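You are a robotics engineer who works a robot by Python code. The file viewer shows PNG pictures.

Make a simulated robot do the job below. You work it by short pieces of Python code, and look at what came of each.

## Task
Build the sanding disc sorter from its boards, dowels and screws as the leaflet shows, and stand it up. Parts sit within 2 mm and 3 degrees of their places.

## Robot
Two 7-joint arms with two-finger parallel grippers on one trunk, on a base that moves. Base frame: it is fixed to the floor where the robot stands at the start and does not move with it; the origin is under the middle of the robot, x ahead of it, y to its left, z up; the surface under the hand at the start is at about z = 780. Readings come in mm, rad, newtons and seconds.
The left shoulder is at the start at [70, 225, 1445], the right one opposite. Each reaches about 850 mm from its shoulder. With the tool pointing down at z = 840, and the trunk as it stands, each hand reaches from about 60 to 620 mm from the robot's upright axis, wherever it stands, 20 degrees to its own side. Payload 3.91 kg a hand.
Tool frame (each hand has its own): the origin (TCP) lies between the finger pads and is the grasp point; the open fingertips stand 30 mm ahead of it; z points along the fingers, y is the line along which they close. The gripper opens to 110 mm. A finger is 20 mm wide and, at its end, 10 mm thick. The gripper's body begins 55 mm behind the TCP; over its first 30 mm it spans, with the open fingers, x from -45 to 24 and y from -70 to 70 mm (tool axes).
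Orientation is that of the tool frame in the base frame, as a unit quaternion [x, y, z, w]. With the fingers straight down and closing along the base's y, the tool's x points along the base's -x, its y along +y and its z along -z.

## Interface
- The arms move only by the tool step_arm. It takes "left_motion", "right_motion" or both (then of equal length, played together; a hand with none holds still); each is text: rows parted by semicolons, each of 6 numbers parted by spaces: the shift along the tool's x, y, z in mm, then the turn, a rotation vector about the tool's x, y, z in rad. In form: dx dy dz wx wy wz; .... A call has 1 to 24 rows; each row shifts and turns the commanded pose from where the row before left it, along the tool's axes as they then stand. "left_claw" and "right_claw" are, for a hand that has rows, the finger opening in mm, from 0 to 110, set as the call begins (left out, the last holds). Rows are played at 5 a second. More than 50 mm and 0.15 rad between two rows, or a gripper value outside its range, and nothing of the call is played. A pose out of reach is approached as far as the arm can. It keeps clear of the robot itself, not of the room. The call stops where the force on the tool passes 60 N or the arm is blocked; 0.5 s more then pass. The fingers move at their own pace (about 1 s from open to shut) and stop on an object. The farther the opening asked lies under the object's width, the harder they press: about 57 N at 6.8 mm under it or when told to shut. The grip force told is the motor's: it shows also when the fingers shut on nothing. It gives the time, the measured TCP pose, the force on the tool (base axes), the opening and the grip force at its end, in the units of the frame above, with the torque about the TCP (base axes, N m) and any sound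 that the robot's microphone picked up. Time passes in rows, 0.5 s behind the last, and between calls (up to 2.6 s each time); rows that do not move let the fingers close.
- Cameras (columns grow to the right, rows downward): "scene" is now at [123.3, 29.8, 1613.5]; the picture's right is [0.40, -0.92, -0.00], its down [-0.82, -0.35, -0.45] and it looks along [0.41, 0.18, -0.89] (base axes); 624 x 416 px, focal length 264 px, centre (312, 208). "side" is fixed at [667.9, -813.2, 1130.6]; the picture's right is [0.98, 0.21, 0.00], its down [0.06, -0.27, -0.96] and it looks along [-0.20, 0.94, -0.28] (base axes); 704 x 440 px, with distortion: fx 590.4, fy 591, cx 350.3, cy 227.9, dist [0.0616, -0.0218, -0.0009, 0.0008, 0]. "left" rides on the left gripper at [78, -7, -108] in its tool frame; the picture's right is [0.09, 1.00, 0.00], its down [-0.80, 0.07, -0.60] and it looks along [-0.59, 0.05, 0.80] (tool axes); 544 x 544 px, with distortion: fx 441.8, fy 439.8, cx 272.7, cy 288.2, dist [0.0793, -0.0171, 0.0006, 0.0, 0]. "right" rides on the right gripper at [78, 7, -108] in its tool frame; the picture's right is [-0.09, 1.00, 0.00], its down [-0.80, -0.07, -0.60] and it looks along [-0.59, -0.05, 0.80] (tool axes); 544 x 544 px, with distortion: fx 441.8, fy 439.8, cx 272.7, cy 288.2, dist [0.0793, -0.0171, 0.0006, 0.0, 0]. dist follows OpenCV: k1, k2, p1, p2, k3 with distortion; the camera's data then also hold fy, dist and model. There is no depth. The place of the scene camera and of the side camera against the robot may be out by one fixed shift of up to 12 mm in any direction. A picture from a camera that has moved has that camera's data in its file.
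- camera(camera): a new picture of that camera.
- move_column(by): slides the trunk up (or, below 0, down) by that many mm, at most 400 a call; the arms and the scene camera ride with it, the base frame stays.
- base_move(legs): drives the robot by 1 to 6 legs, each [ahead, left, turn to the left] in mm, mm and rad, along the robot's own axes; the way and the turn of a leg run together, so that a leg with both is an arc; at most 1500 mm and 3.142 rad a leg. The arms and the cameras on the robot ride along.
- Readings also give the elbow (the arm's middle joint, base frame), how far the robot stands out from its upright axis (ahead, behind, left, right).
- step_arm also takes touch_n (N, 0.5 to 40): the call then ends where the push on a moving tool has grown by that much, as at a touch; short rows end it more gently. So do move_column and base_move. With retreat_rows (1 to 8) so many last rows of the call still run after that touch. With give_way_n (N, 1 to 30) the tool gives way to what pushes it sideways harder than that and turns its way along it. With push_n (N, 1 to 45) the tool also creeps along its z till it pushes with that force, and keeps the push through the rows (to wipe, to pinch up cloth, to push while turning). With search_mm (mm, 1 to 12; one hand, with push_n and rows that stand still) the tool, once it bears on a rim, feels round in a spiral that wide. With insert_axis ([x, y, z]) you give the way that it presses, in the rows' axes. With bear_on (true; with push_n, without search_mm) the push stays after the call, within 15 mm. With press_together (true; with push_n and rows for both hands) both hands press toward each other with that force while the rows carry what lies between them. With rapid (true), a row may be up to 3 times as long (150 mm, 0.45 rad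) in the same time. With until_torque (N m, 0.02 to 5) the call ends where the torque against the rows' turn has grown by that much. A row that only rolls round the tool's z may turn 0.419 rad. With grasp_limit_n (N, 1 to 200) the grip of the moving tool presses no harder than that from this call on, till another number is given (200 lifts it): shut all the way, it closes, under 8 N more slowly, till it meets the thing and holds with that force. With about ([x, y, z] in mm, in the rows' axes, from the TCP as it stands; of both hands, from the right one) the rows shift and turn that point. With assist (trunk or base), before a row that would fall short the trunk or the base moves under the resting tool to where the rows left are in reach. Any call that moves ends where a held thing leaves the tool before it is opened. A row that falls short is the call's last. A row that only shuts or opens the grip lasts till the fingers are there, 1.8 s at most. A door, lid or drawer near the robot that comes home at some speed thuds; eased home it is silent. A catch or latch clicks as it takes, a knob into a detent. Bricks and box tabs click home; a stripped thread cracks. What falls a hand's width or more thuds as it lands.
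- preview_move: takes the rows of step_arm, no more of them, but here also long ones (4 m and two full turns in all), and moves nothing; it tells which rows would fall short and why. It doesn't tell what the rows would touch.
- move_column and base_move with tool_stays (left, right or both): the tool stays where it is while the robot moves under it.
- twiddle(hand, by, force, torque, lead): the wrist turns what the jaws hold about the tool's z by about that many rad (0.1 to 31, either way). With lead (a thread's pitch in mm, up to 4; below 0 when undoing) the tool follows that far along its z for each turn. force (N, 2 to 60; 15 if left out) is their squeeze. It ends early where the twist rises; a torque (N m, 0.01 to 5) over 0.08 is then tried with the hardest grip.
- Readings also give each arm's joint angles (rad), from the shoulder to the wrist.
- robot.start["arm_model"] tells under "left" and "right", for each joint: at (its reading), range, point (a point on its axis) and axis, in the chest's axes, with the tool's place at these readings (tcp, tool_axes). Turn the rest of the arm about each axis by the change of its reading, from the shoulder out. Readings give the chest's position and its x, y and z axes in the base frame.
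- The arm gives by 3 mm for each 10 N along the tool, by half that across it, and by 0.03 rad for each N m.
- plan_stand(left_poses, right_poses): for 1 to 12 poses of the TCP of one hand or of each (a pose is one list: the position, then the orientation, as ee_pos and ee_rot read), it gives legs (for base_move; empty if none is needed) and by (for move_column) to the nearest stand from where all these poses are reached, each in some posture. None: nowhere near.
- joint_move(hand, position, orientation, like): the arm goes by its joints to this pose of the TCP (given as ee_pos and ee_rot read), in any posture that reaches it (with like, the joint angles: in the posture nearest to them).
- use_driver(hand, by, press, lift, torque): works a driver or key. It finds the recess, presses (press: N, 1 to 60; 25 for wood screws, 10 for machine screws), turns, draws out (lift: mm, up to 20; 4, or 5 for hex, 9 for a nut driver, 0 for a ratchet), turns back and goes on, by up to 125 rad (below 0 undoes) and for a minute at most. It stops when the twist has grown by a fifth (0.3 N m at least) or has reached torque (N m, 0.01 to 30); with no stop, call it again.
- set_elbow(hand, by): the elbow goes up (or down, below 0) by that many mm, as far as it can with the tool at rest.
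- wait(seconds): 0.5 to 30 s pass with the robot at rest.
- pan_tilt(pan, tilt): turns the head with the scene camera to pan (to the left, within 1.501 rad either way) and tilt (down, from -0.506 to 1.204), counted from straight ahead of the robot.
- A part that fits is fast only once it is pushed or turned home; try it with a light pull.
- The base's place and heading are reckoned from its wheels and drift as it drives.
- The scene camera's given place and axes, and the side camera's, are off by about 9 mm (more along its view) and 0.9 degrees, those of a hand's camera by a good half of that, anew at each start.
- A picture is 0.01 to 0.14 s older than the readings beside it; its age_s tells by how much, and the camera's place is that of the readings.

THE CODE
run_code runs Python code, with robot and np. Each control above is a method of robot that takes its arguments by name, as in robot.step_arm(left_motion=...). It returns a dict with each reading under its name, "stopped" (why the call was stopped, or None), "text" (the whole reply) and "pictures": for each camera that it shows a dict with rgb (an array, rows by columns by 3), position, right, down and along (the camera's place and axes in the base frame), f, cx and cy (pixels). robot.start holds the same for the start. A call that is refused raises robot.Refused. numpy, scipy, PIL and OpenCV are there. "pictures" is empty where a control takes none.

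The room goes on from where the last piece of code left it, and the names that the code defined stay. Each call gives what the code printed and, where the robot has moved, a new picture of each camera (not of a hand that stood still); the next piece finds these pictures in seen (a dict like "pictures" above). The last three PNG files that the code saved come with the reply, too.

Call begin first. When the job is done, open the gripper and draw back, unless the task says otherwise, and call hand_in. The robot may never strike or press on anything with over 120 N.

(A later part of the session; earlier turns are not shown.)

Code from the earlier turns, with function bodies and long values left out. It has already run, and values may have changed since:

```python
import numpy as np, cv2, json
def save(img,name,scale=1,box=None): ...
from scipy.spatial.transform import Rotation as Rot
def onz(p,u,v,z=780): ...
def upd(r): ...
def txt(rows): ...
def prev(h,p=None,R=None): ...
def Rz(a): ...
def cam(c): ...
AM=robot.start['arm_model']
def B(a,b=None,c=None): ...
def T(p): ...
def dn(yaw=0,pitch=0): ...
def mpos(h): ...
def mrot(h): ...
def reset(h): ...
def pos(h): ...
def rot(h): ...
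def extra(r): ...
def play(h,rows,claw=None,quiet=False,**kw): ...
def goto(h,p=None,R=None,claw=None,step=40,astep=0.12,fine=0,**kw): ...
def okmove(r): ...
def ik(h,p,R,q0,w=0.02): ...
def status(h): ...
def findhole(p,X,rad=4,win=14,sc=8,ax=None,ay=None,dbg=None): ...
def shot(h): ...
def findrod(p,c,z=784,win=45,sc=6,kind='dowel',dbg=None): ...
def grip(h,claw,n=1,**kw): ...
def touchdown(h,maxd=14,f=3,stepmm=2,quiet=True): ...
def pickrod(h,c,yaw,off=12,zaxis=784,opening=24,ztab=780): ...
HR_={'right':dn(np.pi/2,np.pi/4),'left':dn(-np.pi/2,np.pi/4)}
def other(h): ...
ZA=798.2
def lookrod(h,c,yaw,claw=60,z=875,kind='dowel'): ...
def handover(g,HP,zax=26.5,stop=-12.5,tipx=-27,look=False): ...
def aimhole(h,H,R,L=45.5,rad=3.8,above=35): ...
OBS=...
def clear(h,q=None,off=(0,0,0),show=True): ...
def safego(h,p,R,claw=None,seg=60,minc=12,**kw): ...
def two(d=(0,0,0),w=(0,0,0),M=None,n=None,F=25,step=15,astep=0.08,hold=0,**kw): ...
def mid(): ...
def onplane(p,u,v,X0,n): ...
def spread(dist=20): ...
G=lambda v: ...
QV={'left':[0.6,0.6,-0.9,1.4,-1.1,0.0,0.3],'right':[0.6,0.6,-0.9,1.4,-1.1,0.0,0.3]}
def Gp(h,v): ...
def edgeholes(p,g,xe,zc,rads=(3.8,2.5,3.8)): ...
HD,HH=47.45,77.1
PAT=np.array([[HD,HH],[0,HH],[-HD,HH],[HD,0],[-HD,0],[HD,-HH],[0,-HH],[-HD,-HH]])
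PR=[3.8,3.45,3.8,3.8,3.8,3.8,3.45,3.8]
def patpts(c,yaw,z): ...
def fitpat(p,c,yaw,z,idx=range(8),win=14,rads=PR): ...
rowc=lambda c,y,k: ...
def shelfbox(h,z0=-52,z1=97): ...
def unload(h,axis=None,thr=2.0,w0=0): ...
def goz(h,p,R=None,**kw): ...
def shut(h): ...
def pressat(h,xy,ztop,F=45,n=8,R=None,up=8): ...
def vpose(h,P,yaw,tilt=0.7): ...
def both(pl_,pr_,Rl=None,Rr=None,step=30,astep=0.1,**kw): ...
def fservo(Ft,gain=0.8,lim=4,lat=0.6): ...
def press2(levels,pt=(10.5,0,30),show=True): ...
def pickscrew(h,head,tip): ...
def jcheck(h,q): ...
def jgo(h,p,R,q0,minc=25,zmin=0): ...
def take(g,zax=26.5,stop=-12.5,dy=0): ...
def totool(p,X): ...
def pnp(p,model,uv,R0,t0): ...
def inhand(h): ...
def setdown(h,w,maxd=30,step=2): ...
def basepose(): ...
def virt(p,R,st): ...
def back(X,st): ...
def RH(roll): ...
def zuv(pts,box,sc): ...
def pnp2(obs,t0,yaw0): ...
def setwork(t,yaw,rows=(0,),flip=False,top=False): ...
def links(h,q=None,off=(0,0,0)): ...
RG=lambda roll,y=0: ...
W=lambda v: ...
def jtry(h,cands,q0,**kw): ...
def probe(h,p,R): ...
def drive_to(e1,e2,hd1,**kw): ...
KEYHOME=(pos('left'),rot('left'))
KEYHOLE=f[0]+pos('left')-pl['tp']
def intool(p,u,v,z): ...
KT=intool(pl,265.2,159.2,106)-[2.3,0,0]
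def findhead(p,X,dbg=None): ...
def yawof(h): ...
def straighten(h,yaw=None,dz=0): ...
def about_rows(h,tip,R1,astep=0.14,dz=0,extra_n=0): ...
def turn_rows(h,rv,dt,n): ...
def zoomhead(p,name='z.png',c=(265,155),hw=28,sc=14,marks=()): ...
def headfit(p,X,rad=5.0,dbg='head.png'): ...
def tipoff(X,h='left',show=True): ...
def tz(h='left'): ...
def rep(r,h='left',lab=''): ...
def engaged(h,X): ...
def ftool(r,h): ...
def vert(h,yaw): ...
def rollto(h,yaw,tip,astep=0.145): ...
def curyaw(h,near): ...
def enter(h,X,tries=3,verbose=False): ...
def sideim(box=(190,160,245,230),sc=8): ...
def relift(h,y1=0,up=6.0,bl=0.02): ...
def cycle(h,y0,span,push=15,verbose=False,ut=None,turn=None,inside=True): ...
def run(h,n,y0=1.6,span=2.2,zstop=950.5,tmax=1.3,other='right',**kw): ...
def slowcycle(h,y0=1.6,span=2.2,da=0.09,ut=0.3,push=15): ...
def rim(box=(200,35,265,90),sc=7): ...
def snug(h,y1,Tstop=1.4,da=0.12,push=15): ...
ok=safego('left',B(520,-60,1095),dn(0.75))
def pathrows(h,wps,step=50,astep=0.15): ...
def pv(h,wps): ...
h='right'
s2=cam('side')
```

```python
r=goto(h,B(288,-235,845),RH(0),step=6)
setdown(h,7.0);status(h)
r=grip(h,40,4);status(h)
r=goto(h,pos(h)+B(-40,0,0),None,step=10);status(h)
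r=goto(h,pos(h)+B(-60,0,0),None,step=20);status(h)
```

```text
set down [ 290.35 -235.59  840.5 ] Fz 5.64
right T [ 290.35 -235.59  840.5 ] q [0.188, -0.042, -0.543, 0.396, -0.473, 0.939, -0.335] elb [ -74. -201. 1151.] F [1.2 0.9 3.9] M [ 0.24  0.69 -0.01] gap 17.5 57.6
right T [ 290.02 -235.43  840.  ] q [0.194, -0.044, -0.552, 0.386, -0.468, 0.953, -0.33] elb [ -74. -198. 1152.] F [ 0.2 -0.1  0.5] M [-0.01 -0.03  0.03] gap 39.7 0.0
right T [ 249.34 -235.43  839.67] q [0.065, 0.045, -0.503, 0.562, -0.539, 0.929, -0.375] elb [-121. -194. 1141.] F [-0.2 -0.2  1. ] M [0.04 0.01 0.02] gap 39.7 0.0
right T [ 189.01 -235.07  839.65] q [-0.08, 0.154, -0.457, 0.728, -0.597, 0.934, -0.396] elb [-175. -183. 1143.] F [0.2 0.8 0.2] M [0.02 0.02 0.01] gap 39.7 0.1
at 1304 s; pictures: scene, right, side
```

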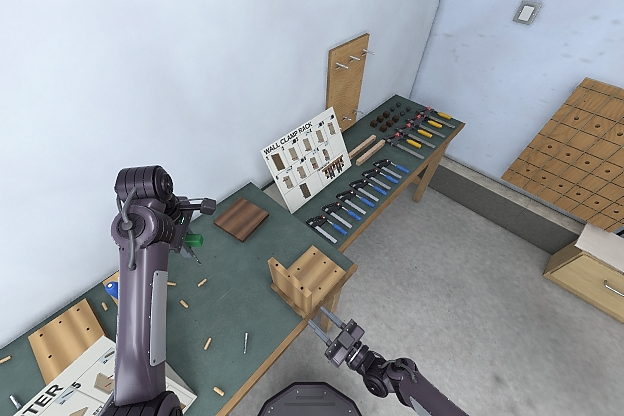

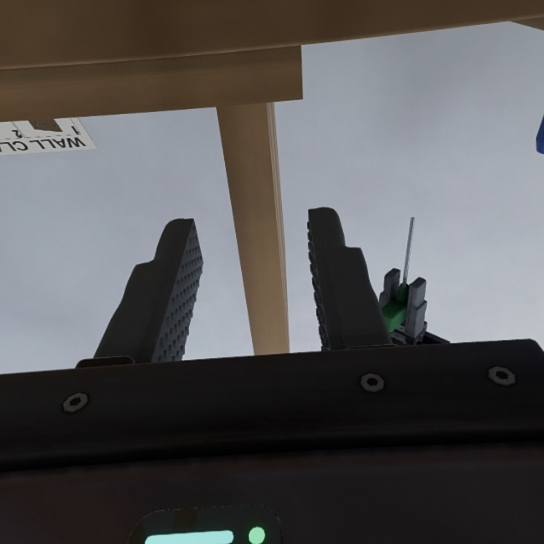

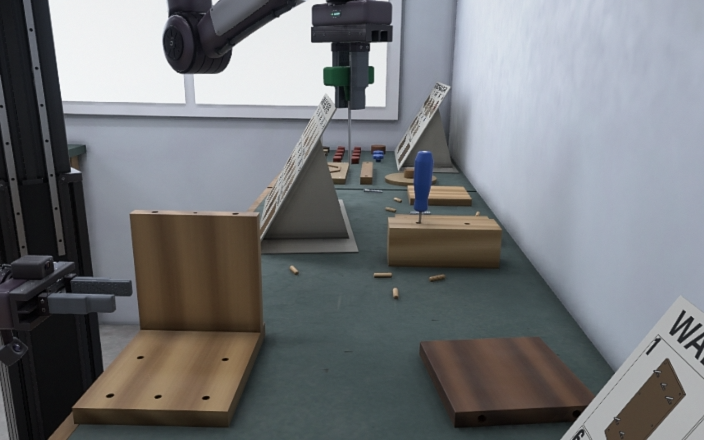

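```python
setwork(np.array([314.5,-235.4,780]),0,rows=(0,))
print(pv('right',[(B(180,-250,900),dn(0,1.4)),(B(180,-300,1000),dn(0,0.8)),(B(200,-340,1020),dn(0,0))]))
for p_,R_ in [(B(180,-250,900),dn(0,1.4)),(B(180,-300,1000),dn(0,0.8)),(B(200,-340,1020),dn(0,0))]:
    r=goto('right',p_,R_);assert okmove(r)
status('right')
RK=KEYHOME[1];print(T(KEYHOME[0]),T(KEYHOLE))
print(pv('left',[(B(560,-30,1060),dn(1.2)),(B(690,60,1020),dn(np.pi/2)),(B(690,98,1000),dn(np.pi/2+0.02)),(B(690,98,886),dn(np.pi/2+0.02))]))
```

```text
every row is in reach
right T [ 200.1  -339.53 1019.92] q [1.325, 0.508, -1.775, 1.67, -1.262, -0.248, 1.902] elb [ -54. -442. 1373.] F [ 1.  -0.4  0.4] M [ 0.01  0.03 -0.01] gap 39.7 0.1
[690.21  98.4  885.77] [689.02 100.71 848.13]
every row is in reach
at 1312 s; pictures: scene, right, side
```

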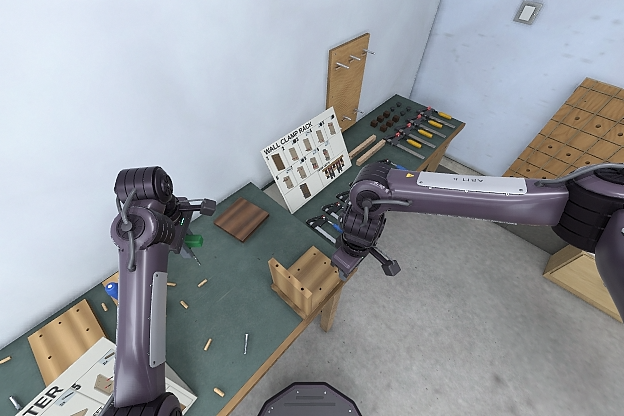

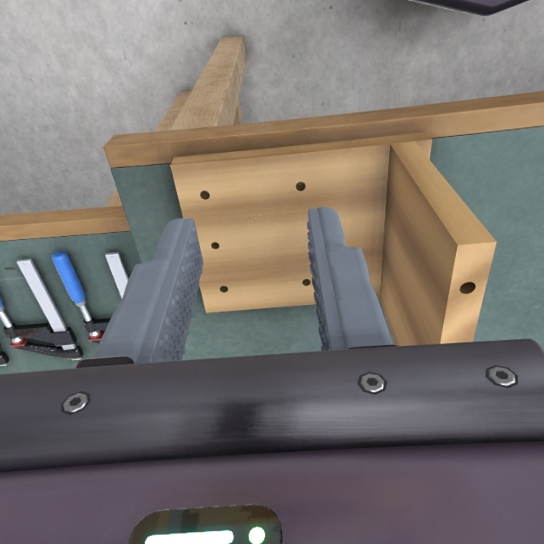

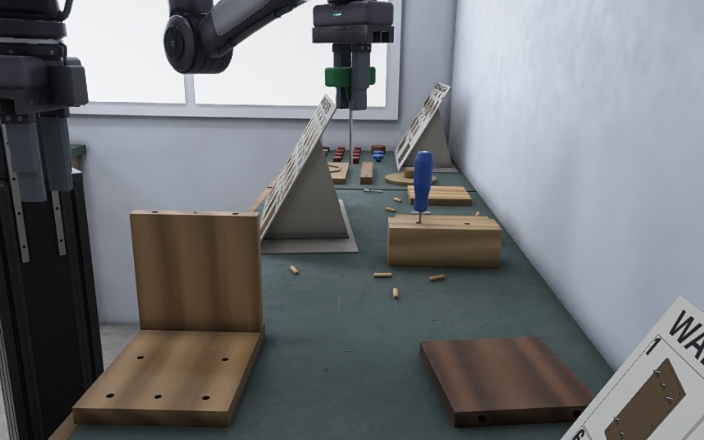

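```python
OBSG=OBS.pop('green',None)
h='left'
for p_,R_ in [(B(560,-30,1065),dn(1.2)),(B(690,50,1030),dn(np.pi/2)),(B(690,98,990),dn(np.pi/2+0.02))]:
    r=goto(h,p_,R_);assert okmove(r)
r=goto(h,B(690,98,990),dn(np.pi/2+0.02));status(h);clear(h)
p=shot(h);dbg=[]
for rad in (3,3.5,4):
    f=findhole(p,B(689.3,102,842),rad,10,dbg=dbg);print(rad,None if f is None else (T(f[0]),f[1:]))
print(T(p['tp']+p['tR']@KT))
save(p['rgb'],'l.png',4,box=(200,80,330,200))
```

```text
left T [689.61  97.86 990.35] q [0.33, 0.274, 0.644, 1.218, 0.209, -1.641, 1.503] elb [ 331.  131. 1177.] F [-0.6 -0.6 -1.5] M [-0.01 -0.01 -0.05] gap 21.3 56.6
left clear [(36, 'finger', 'blue'), (45, 'body', 'wall'), (70, 'body', 'blue')]
3 None
3.5 None
4 None
[689.38  99.7  884.89]
at 1317 s; pictures: scene, left, side, l.png
```

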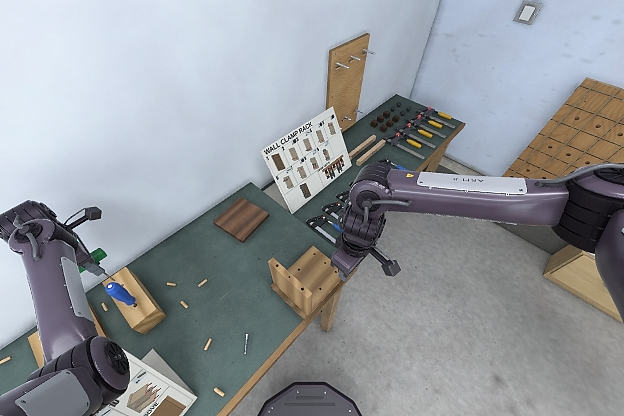

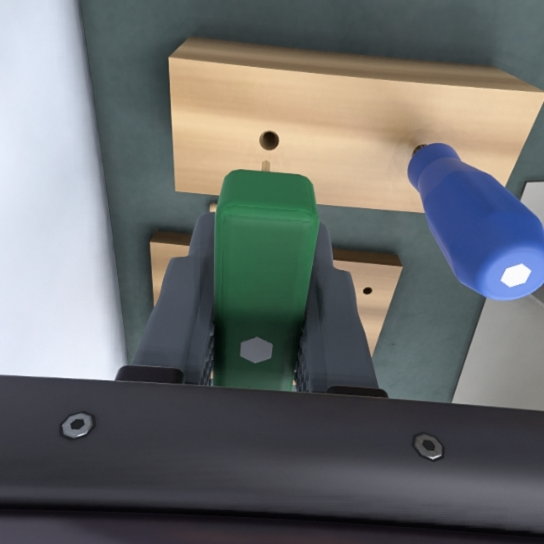

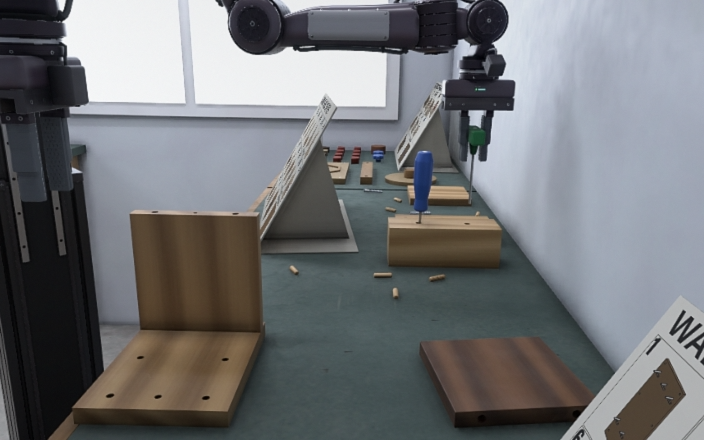

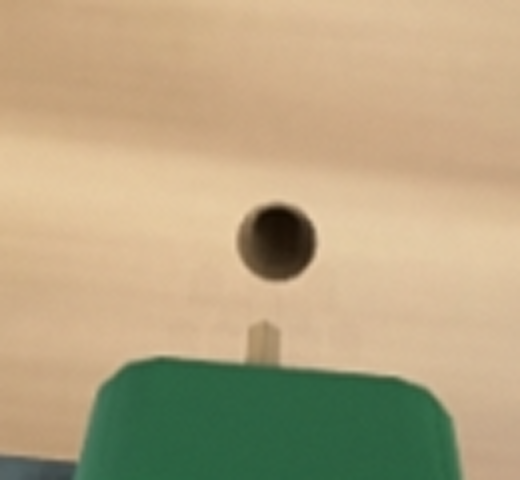

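```python
def keyaim(h='left'):
    p=shot(h);f=findhole(p,B(689.3,102,842),5.6,14);tip=p['tp']+p['tR']@KT
    print('hole',T(f[0]),f[1:],'tip',T(tip));return f[0],tip
H,tip=keyaim()
r=goto(h,pos(h)+np.r_[(H-tip)[:2],852-tip[2]],None,step=15)
H,tip=keyaim()
r=goto(h,pos(h)+np.r_[(H-tip)[:2],0],None)
r=touchdown(h,40,4,4);rep(r,h)
```

```text
hole [687.71 102.35 842.  ] (np.float64(5.309072223286721), np.float64(0.15236441082485785)) tip [689.38  99.7  884.89]
hole [689.43 102.82 842.  ] (np.float64(5.418751484329592), np.float64(0.3259551527472862)) tip [688.42 102.53 851.37]
 t 1319.0 tip [689.4 102.6 845.9] F [ 0.4 -1.4  0.2] M [0.08 0.04 0.02] j7 1.49 ["stopped in row 4 (left hand): the force on the tool changed by as much as was asked; the commanded pose now lies on the row's line, as far along as the tool got"]
at 1319 s; pictures: scene, left, side
```

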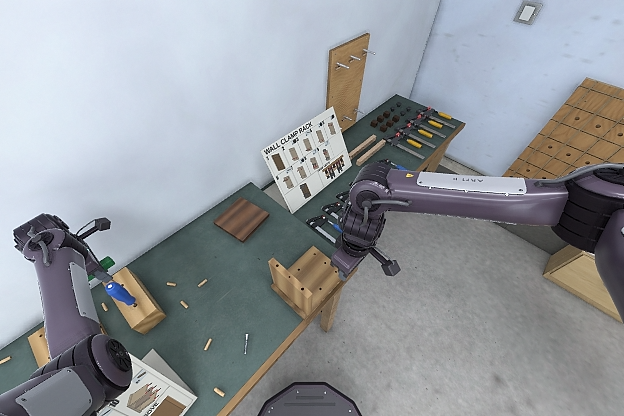

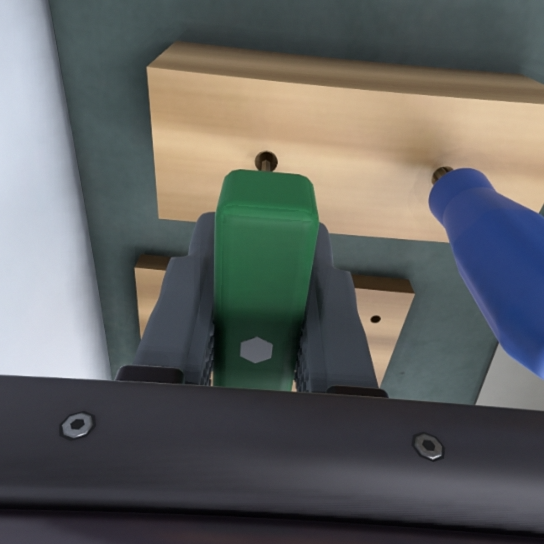

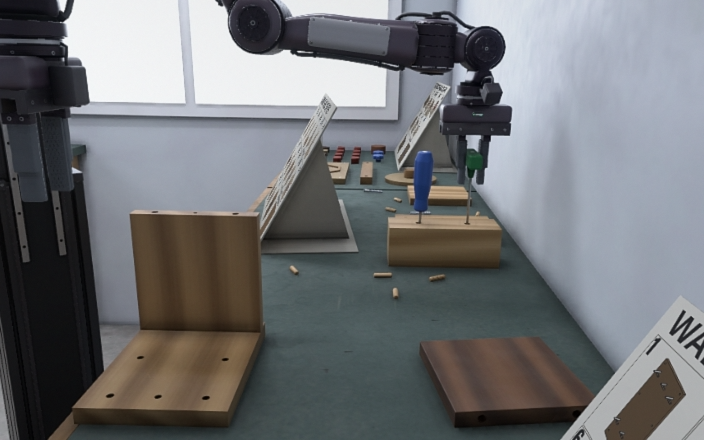

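```python
r=goto(h,pos(h)+[0,0,4],None)
p=shot(h);f=findhole(p,B(689.3,101,848),5.3,14);tip=p['tp']+p['tR']@KT;print(T(f[0]),f[1:],T(tip));zoomhead(p)
r=goto(h,pos(h)+np.r_[(f[0]-tip)[:2],0],None)
r=touchdown(h,30,5,3);rep(r,h)
```

```text
[690.07 100.55 848.  ] (np.float64(5.258620193985042), np.float64(0.3385589710808556)) [689.57 102.79 848.76]
 t 1323.0 tip [689.7 100.  818.2] F [1.4 0.2 1.3] M [0.01 0.   0.02] j7 1.48 []
at 1323 s; pictures: scene, left, side, z.png
```

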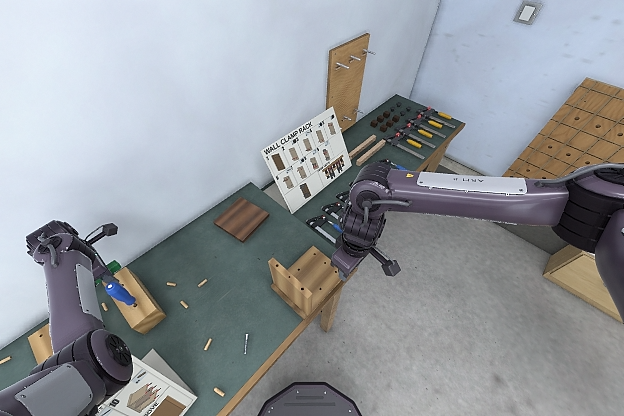

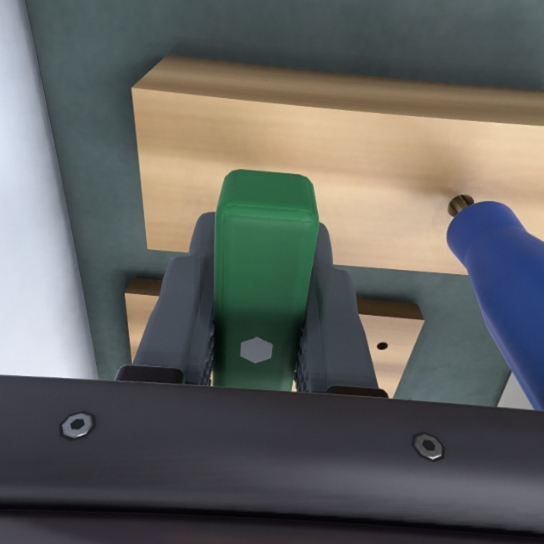

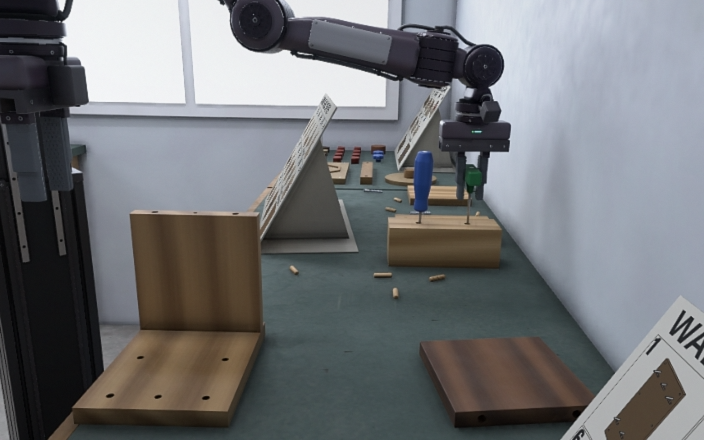

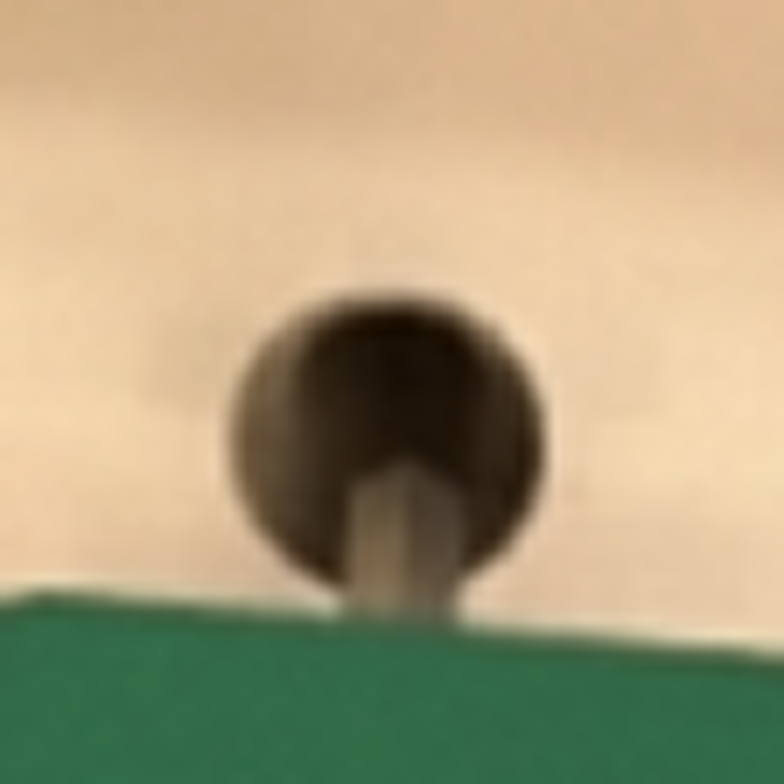

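```python
r=touchdown(h,42,5,3);rep(r,h)
KEYHOME2=(mpos(h),mrot(h));KEYHOLE=B(690.0,100.5,848)
unload(h);r=grip(h,40,4);status(h)
r=goto(h,pos(h)+[0,0,30],None,step=10);r=goto(h,pos(h)+[0,0,100],None,step=25);status(h)
OBS['green']=OBSG
```

```text
t 1326.2 tip [689.  101.1 786.3] F [ 0.5  1.5 -2.2] M [-0.08  0.03  0.01] j7 1.48 ["stopped in row 14 (left hand): the force on the tool changed by as much as was asked; the commanded pose now lies on the row's line, as far along as the tool got"]
left T [689.05  99.47 891.  ] q [0.396, 0.281, 0.686, 0.862, 0.195, -1.33, 1.484] elb [ 342.  121. 1186.] F [-0.3  0.7  0.4] M [0.05 0.03 0.  ] gap 39.8 0.0
left T [ 689.05   99.02 1021.  ] q [0.325, 0.295, 0.607, 1.293, 0.281, -1.724, 1.461] elb [ 328.  131. 1180.] F [ 0.4  0.5 -0.4] M [ 0.01  0.02 -0.02] gap 39.8 0.0
at 1330 s; pictures: scene, left, side
```

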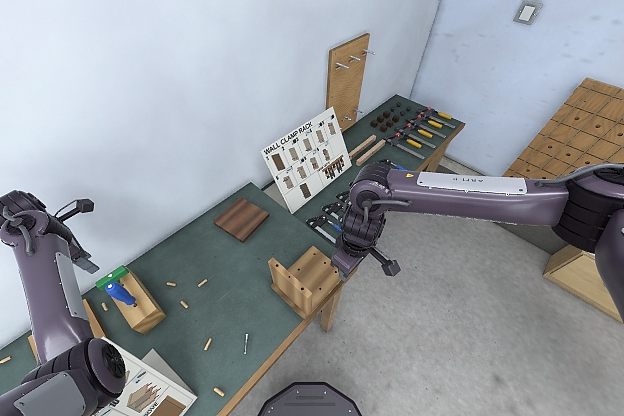

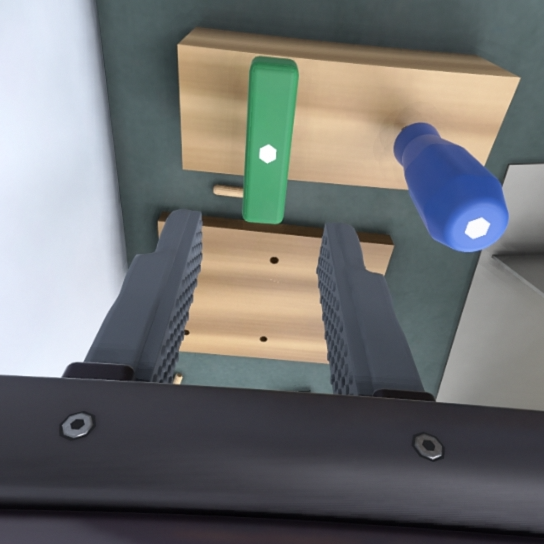

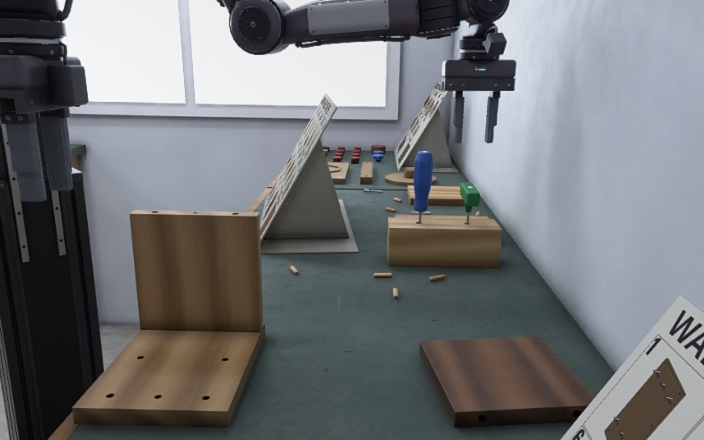

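```python
def rel(x,y,z):
    c,hd=basepose();v=c+Rz(hd)[:2,:2]@[x,y];return B(v[0],v[1],z)
def rdn(yaw=0,pitch=0): return dn(basepose()[1]+yaw,pitch)
h='left'
for p_,R_ in [(B(660,20,1050),dn(1.2)),(B(520,-100,1060),dn(0.5)),(rel(400,110,1060),rdn(0.6))]:
    r=goto(h,p_,R_);assert okmove(r)
status(h)
r=drive_to(50,-100,0);status('left');status('right');clear('left');clear('right')
```

```text
left T [ 327.59 -177.37 1060.3 ] q [-0.072, -0.075, -0.246, 1.986, -0.258, -1.941, 1.082] elb [ 162.  128. 1143.] F [-0.1  0.8 -0.2] M [0.04 0.01 0.  ] gap 39.8 0.0
base [ 48.33 -93.91] hd -0.004 []
left T [ 452.59    8.17 1061.8 ] q [-0.072, -0.077, -0.246, 1.986, -0.258, -1.941, 1.082] elb [ 118.  101. 1142.] F [0.4 0.1 0.8] M [-0.02  0.    0.01] gap 39.8 0.0
right T [ 480.02 -195.4  1019.6 ] q [1.325, 0.506, -1.775, 1.667, -1.26, -0.248, 1.901] elb [ 378. -450. 1370.] F [-0.2  0.1  0.1] M [-0.02  0.01  0.  ] gap 39.7 0.0
left clear [(87, 'body', 'leaf'), (90, 'finger', 'leaf'), (120, 'neck', 'leaf')]
right clear [(89, 'finger', 'work'), (110, 'finger', 'work'), (140, 'body', 'work')]
at 1341 s; pictures: scene, right, left, side
```

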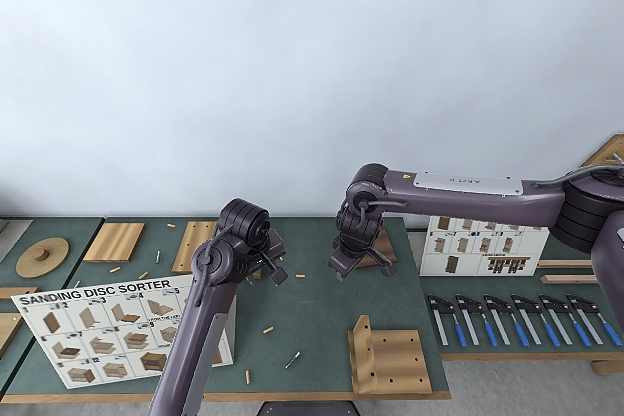

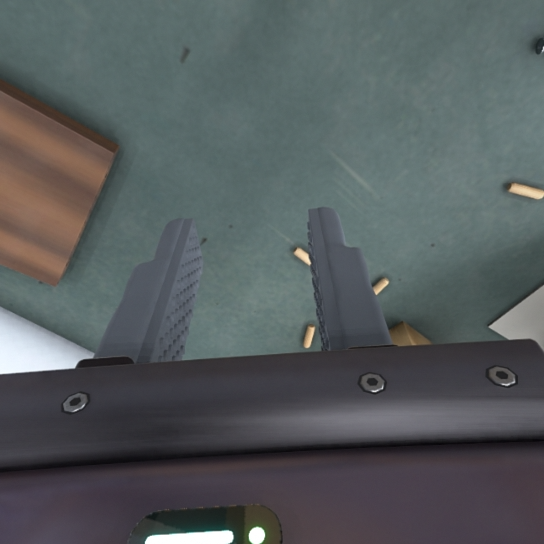

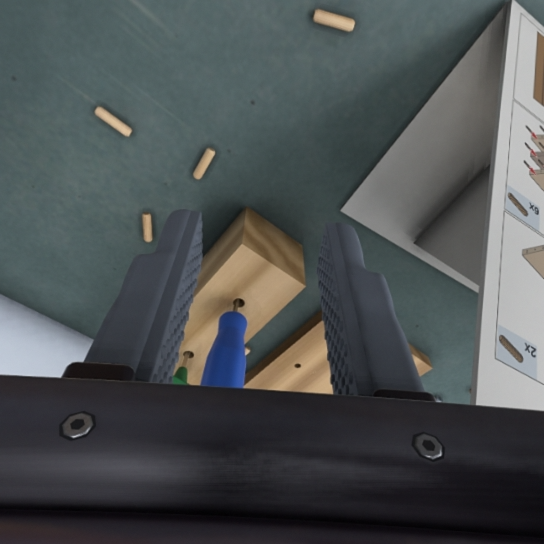

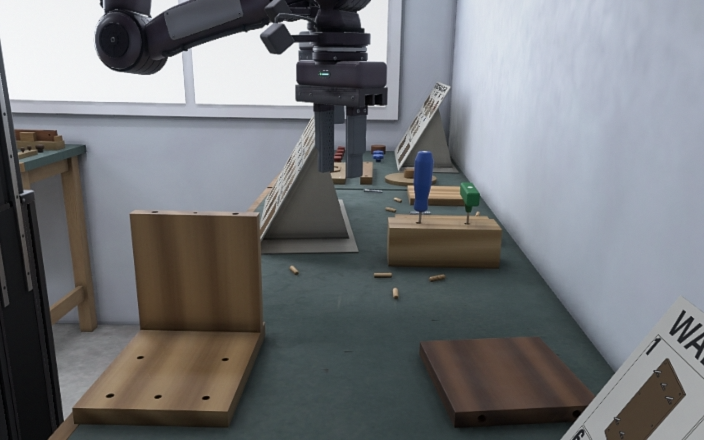

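```python
p=shot('left')
DW=[]
for u,v in [(334,22),(113,121),(204,163),(147,227)]:
    c=T(onz(p,u,v,784))[:2];d=findrod(p,c);print(c,d);DW.append(d)
print(PAT,PR,HD,HH)
HP=B(480,-95,990)
for g in('left','right'):
    Rg=HR_[g];print(g,'giver',ik(g,HP-Rg@[0,0,26.5],Rg,QV[g]),'recv',ik(g,HP+HR_[other(g)]@[-42.5,0,0],Rg,QV[g]))
for e1 in(267,362):
    for z in(832,900,1000):
        q,e,ea=ik('right',B(e1,-312,z),dn(np.pi/2),[0.6,0.6,-0.9,1.4,-0.5,-0.8,1.5]);print(e1,z,q.round(2),round(e,1),round(ea,3),clear('right',q,show=False))
print(np.array(AM['right']['range']))
```

```text
[394.3   20.82] {'c': array([393.64,  19.82]), 'ang': np.float64(-1.116536368223775), 'L': np.float64(31.09816762992297), 'W': np.float64(8.592207334081154)}
[560.06 -70.42] {'c': array([560.12, -70.33]), 'ang': np.float64(-1.559129257319892), 'L': np.float64(31.03872397278696), 'W': np.float64(9.701009172697292)}
[541.34   6.36] {'c': array([542.22,   6.27]), 'ang': np.float64(0.11667115392233063), 'L': np.float64(32.10194648465204), 'W': np.float64(8.77986071100262)}
[629.52   0.08] {'c': array([629.8 ,   0.27]), 'ang': np.float64(0.5714491309153886), 'L': np.float64(32.85581804756643), 'W': np.float64(9.28337869747931)}
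[[ 47.45  77.1 ]
 [  0.    77.1 ]
 [-47.45  77.1 ]
 [ 47.45   0.  ]
 [-47.45   0.  ]
 [ 47.45 -77.1 ]
 [  0.   -77.1 ]
 [-47.45 -77.1 ]] [3.8, 3.45, 3.8, 3.8, 3.8, 3.8, 3.45, 3.8] 47.45 77.1
left giver (array([ 0.51,  0.62, -0.88,  1.58, -1.04, -0.1 ,  0.43]), 0.005889309179480549, 4.4184177340456985e-05) recv (array([ 0.51,  0.65, -0.86,  1.62, -1.06, -0.09,  0.45]), 0.006969188999621741, 4.657071087651381e-05)
right giver (array([ 0.52,  0.59, -0.9 ,  1.57, -1.04, -0.11,  0.42]), 0.005298782625243854, 4.101760191611745e-05) recv (array([ 0.52,  0.63, -0.88,  1.6 , -1.07, -0.1 ,  0.44]), 0.006355980822850715, 4.3392848531364564e-05)
267 832 [ 0.43  0.94 -1.57  1.77 -0.6  -0.73  0.42] 0.0 0.0 (1, 'finger', 'work')
267 900 [ 0.4   1.06 -1.41  2.   -0.83 -0.8   0.56] 0.0 0.0 (28, 'body', 'work')
267 1000 [ 0.47  1.15 -1.23  2.31 -1.27 -0.76  0.95] 0.0 0.0 (63, 'finger', 'work')
362 832 [ 0.55  0.81 -1.45  1.56 -0.81 -0.62  0.44] 0.0 0.0 (1, 'finger', 'work')
362 900 [ 0.55  0.92 -1.31  1.79 -1.04 -0.67  0.59] 0.0 0.0 (28, 'body', 'work')
362 1000 [ 0.64  1.   -1.17  2.06 -1.4  -0.6   0.9 ] 0.0 0.0 (63, 'finger', 'work')
[[-1.15  2.97]
 [-0.4   2.57]
 [-2.57  2.57]
 [ 0.03  2.51]
 [-1.47  1.47]
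 [-2.01  2.01]
 [-3.    3.  ]]
at 1341 s; pictures: none, as the robot has not moved
```

```python
h='right'
wp=[(B(470,-312,1000),dn(np.pi/2)),(B(314,-330,960),dn(np.pi/2))]
print(pv(h,wp))
for p_,R_ in wp: assert safego(h,p_,R_,claw=60)
status(h);clear(h)
p=shot(h);W=fitpat(p,(314.5,-312.5),0,ZA,idx=range(3,8))
h='left'
assert safego(h,B(520,-40,1000),dn(-0.3))
assert safego(h,B(560,-60,940),dn(-1.559))
d=lookrod(h,DW[1]['c'],-1.559);status(h);clear(h)
```

```text
every row is in reach
right T [ 313.78 -330.03  960.07] q [1.232, 1.059, -2.105, 2.124, -0.892, -0.553, 0.904] elb [ 265. -576. 1377.] F [ 0.1 -0.  -0.3] M [ 0.    0.   -0.02] gap 59.9 0.1
right clear [(75, 'finger', 'work'), (75, 'finger', 'work'), (80, 'body', 'work')]
pattern n=3 [ 310.96 -312.11] yaw -0.0016 res 0.17 scale 1.0023
  >> left ["left hand out of reach, approached as far as the arm can: row 2 (row 2: the arm would meet the robot's body; short by 6.0 mm and 0.105 rad)"]
Traceback (most recent call last):
  File "code134", line 9, in <module>
    assert safego(h,B(560,-60,940),dn(-1.559))
           ~~~~~~^^^^^^^^^^^^^^^^^^^^^^^^^^^^^
AssertionError
at 1352 s; pictures: scene, right, left, side
```

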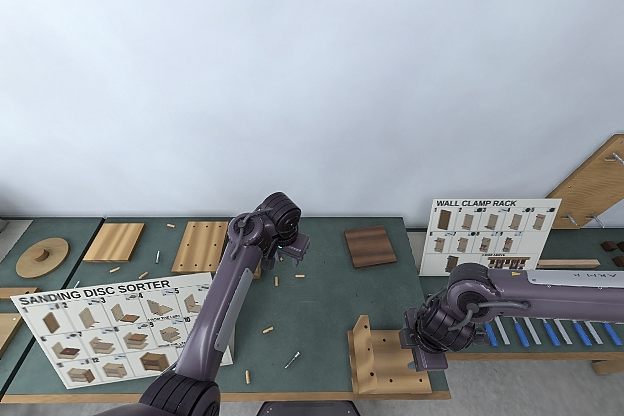

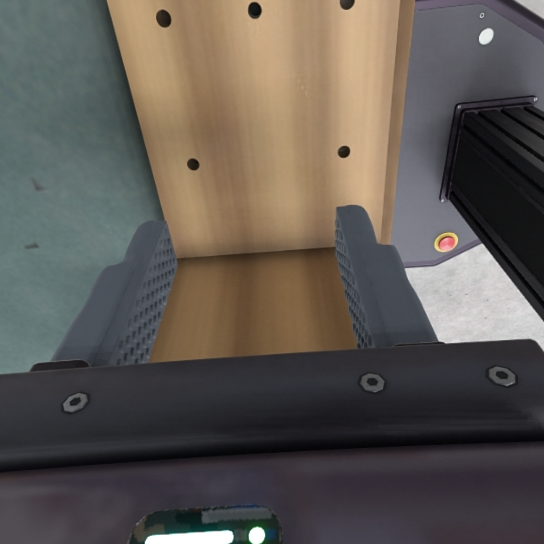

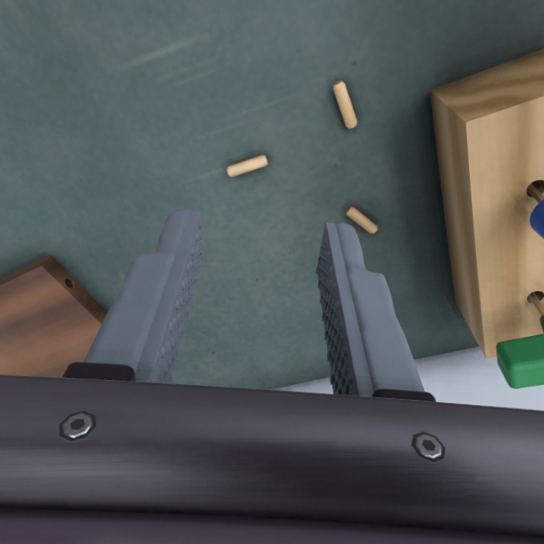

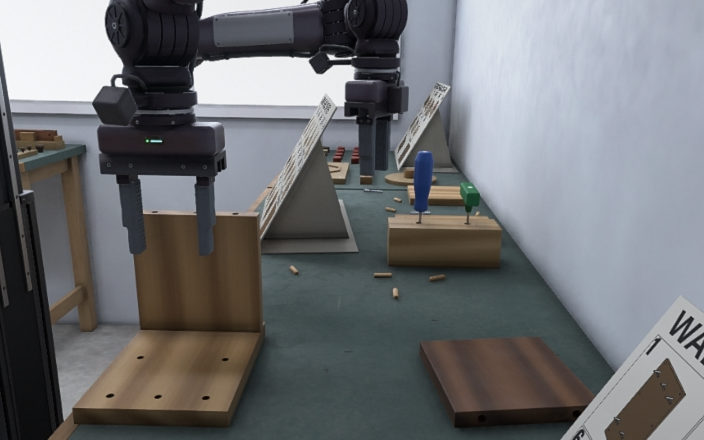

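```python
h='left';status(h)
assert safego(h,B(540,-70,910),dn(0));status(h)
def elbow(h,by):
    r=upd(robot.set_elbow(hand=h,by=by));reset(h);print(extra(r));status(h);return r
r=elbow(h,180);clear(h)
print(prev(h,B(560,-70,900),dn(-1.559)))
```

```text
left T [524.23 -41.98 993.  ] q [0.183, -0.14, -0.211, 1.499, -0.642, -1.731, 0.464] elb [ 193.   84. 1153.] F [-0.3  0.1 -0.3] M [ 0.    0.01 -0.02] gap 39.8 0.1
left T [540.22 -70.59 910.27] q [0.297, -0.086, -0.408, 1.155, -0.344, -1.45, 0.768] elb [ 223.   95. 1160.] F [-0.8  1.4  1. ] M [ 0.05  0.03 -0.01] gap 39.8 0.0
['left hand out of reach, approached as far as the arm can: row 1']
left T [540.85 -71.81 910.7 ] q [1.082, 0.113, -1.714, 0.949, -1.117, -0.283, 2.386] elb [ 387.  143. 1299.] F [-0.3  1.  -0.7] M [-0.01 -0.01  0.  ] gap 39.8 0.2
left clear [(88, 'body', 'blue'), (98, 'finger', 'table'), (98, 'finger', 'table')]
every row is in reach
at 1356 s; pictures: scene, left, side
```

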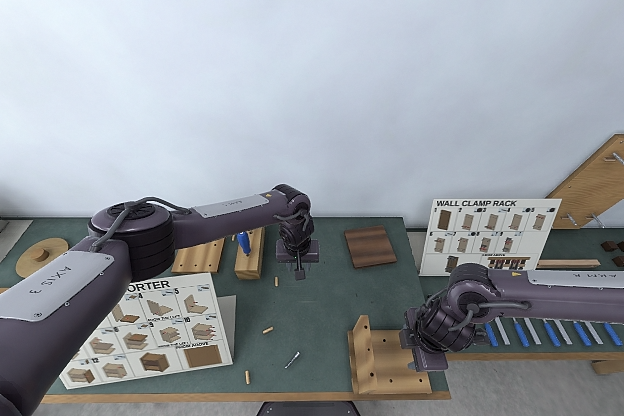

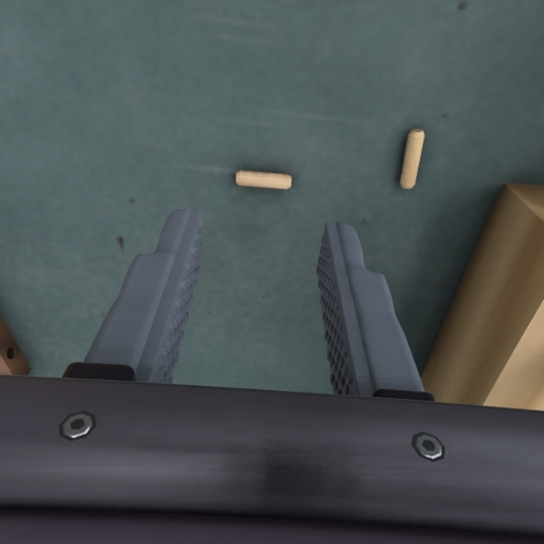

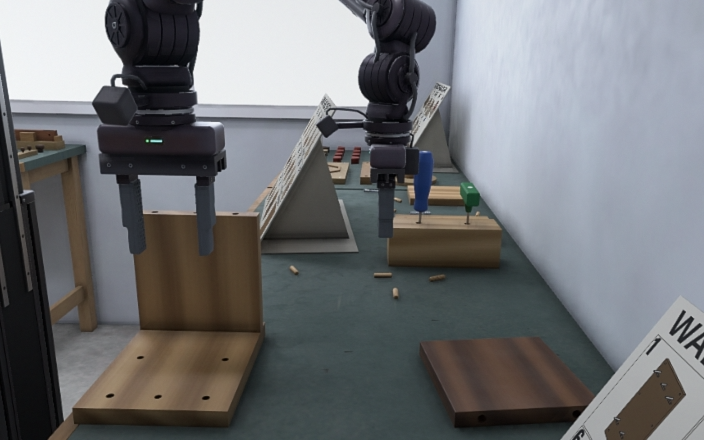

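```python
h='left'
assert safego(h,B(560,-70,900),dn(-1.559))
d=lookrod(h,DW[1]['c'],-1.559);clear(h)
assert pickrod(h,d['c'],d['ang'])
def toV(g,HP,zax=26.5,stop=-12.5):
    h=other(g);Rg=HR_[g];tg=HP-Rg@[0,0,zax];Rr=HR_[h];tr=HP+Rg@[stop-30-35,0,0]
    return tg,Rg,tr,Rr
tg,Rg,tr,Rr=toV('left',HP)
assert safego('left',np.r_[pos('left')[:2],960],rot('left'))
assert safego('left',tg,Rg);status('left');clear('left')
assert safego('right',B(400,-325,1010),dn(np.pi/2),claw=24)
assert safego('right',tr+B(0,-50,0),Rr);status('right');clear('right')
print(handover('left',HP,look=True))
```

```text
{'c': array([559.  , -72.02]), 'ang': np.float64(-1.5588619214810118), 'L': np.float64(31.688279795314344), 'W': np.float64(8.463592313517516)}
left clear [(63, 'finger', 'table'), (64, 'finger', 'table'), (73, 'cam', 'blue')]
touch True [557.19 -58.92 811.1 ] [0.02 0.71 0.6 ]
gap 5.9 57.3 [-1.1  -0.53 -0.7 ]
gap 5.9
left T [ 479.72  -76.27 1008.68] q [1.145, 0.744, -1.817, 1.679, -0.469, 0.164, 0.822] elb [ 334.  317. 1339.] F [-0.5 -0.9  0.8] M [-0.04 -0.01 -0.01] gap 5.9 57.6
left clear [(42, 'cam', 'leaf'), (68, 'wrist', 'leaf'), (73, 'neck', 'leaf')]
right T [ 479.71 -199.89 1044.6 ] q [1.225, 0.972, -1.803, 1.78, -0.572, 0.293, 0.747] elb [ 288. -562. 1374.] F [-0.3  0.6 -0.5] M [-0.02 -0.01 -0.01] gap 23.9 0.1
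right clear [(106, 'finger', 'work'), (130, 'body', 'work'), (132, 'finger', 'work')]
True
at 1386 s; pictures: scene, right, left, side, rod.png, ho.png
```

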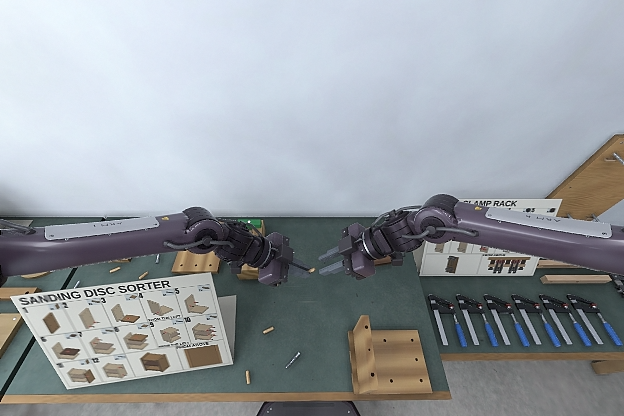

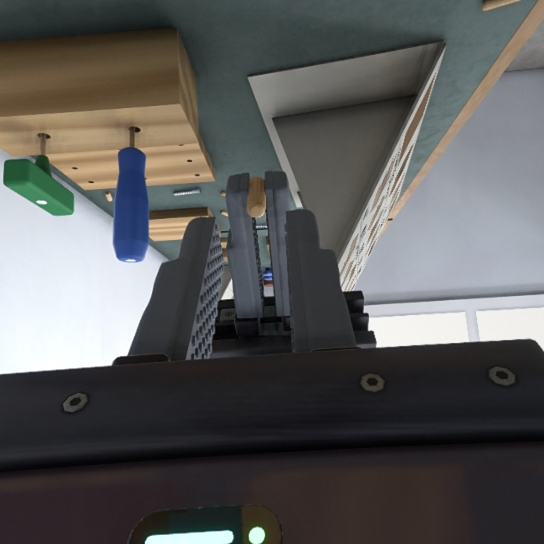

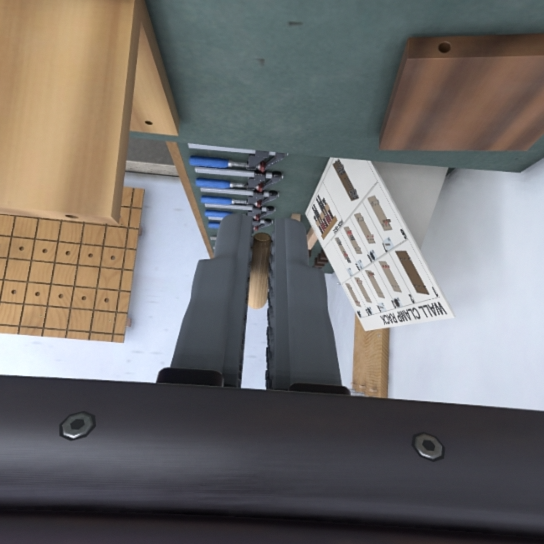

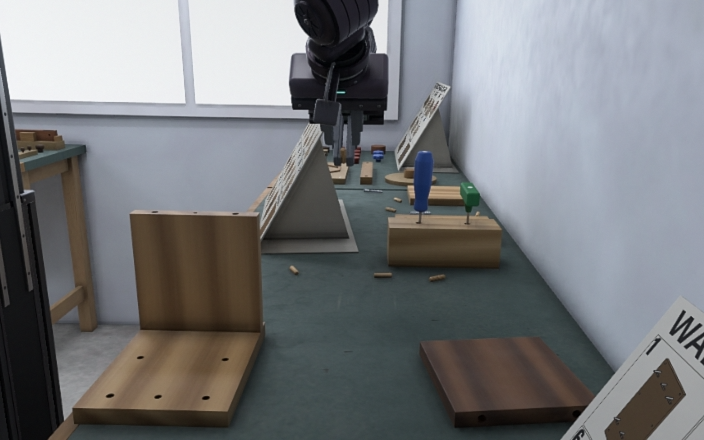

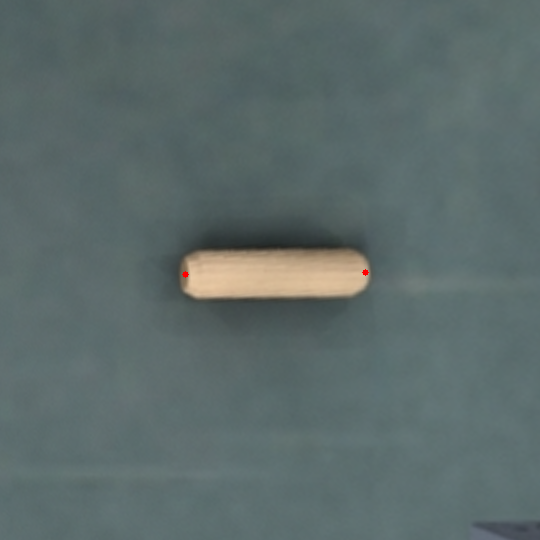

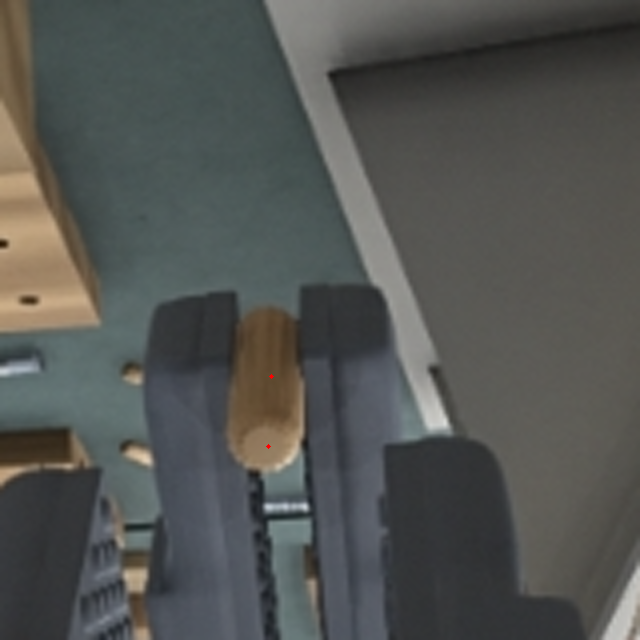

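```python
def insert2(h,H,R,L=45.5,depth=12,F=28,aim=True):
    H=np.array(H,float)
    if aim:
        t=aimhole(h,H,R,L)
        if t is None: return False
    else: t=H+[0,0,L+2]
    z0=H[2]+L
    r=goto(h,t,None,step=12)
    r=touchdown(h,9,3,1.0);print('touch depth %.1f'%(z0-mpos(h)[2]))
    r=play(h,[[0]*6]*6,push_n=14);dep=z0-mpos(h)[2];print('14 N depth %.1f'%dep,T(r[h+'_contact_force']))
    if dep<3.5:
        r=play(h,[[0]*6]*5,push_n=15,search_mm=3);dep=z0-mpos(h)[2];print('search depth %.1f'%dep)
        if dep<3.5: unload(h);return False
    if dep<depth+1: r=play(h,[[0]*6]*7,push_n=F);dep=z0-mpos(h)[2];print('%d N depth %.1f'%(F,dep),T(r[h+'_contact_force']))
    unload(h);xy=mpos(h)[:2]
    r=grip(h,18,3)
    r=goz(h,np.r_[xy,H[2]+30+34],R,step=20)
    shut(h)
    r=goto(h,np.r_[xy,H[2]+30+30-min(dep,depth)+4],R,step=12)
    r=touchdown(h,12,3,1.0);z0=mpos(h)[2]-30
    r=play(h,[[0]*6]*6,push_n=F+10);z1=mpos(h)[2]-30;F1=T(r[h+'_contact_force'])
    unload(h);print('proud: at touch %.1f, under load %.1f, unloaded %.1f'%(z0-H[2],z1-H[2],mpos(h)[2]-30-H[2]),F1)
    r=goz(h,pos(h)+[0,0,25],R)
    return True
assert take('left')
status('left');status('right')
assert safego('right',B(450,-300,1015),dn(np.pi/2))
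X=patpts(W[0],W[1],ZA)
assert safego('right',X[3]+[0,0,160],dn(np.pi/2));clear('right')
print(insert2('right',X[3],dn(np.pi/2)));clear('right')
```

```text
recv gap 5.9 56.7 [-0.15  0.33  0.5 ] [-0.18  0.74 -0.1 ]
recv gap 5.9
left T [ 480.56  -26.27 1029.69] q [1.197, 0.892, -1.829, 1.745, -0.499, 0.246, 0.785] elb [ 312.  351. 1368.] F [ 0.3 -0.1  0.2] M [0.02 0.05 0.02] gap 26.0 0.1
right T [ 480.23 -125.28 1019.82] q [1.138, 0.77, -1.773, 1.698, -0.515, 0.178, 0.801] elb [ 321. -519. 1342.] F [ 1.  -0.1 -0.4] M [ 0.01  0.02 -0.04] gap 5.9 56.8
right clear [(58, 'finger', 'work'), (58, 'finger', 'work'), (69, 'body', 'work')]
hole [ 358.99 -312.56  798.2 ] r 3.80 shift [-0.1  -0.57]
touch depth 0.5
14 N depth 4.8 [-0.56 -2.14 11.9 ]
28 N depth 10.2 [-3.01 -4.06 27.8 ]
proud: at touch 18.5, under load 16.6, unloaded 17.0 [-4.17 -4.98 37.4 ]
True
right clear [(24, 'body', 'work'), (27, 'neck', 'work'), (42, 'finger', 'work')]
at 1419 s; pictures: scene, right, left, side
```

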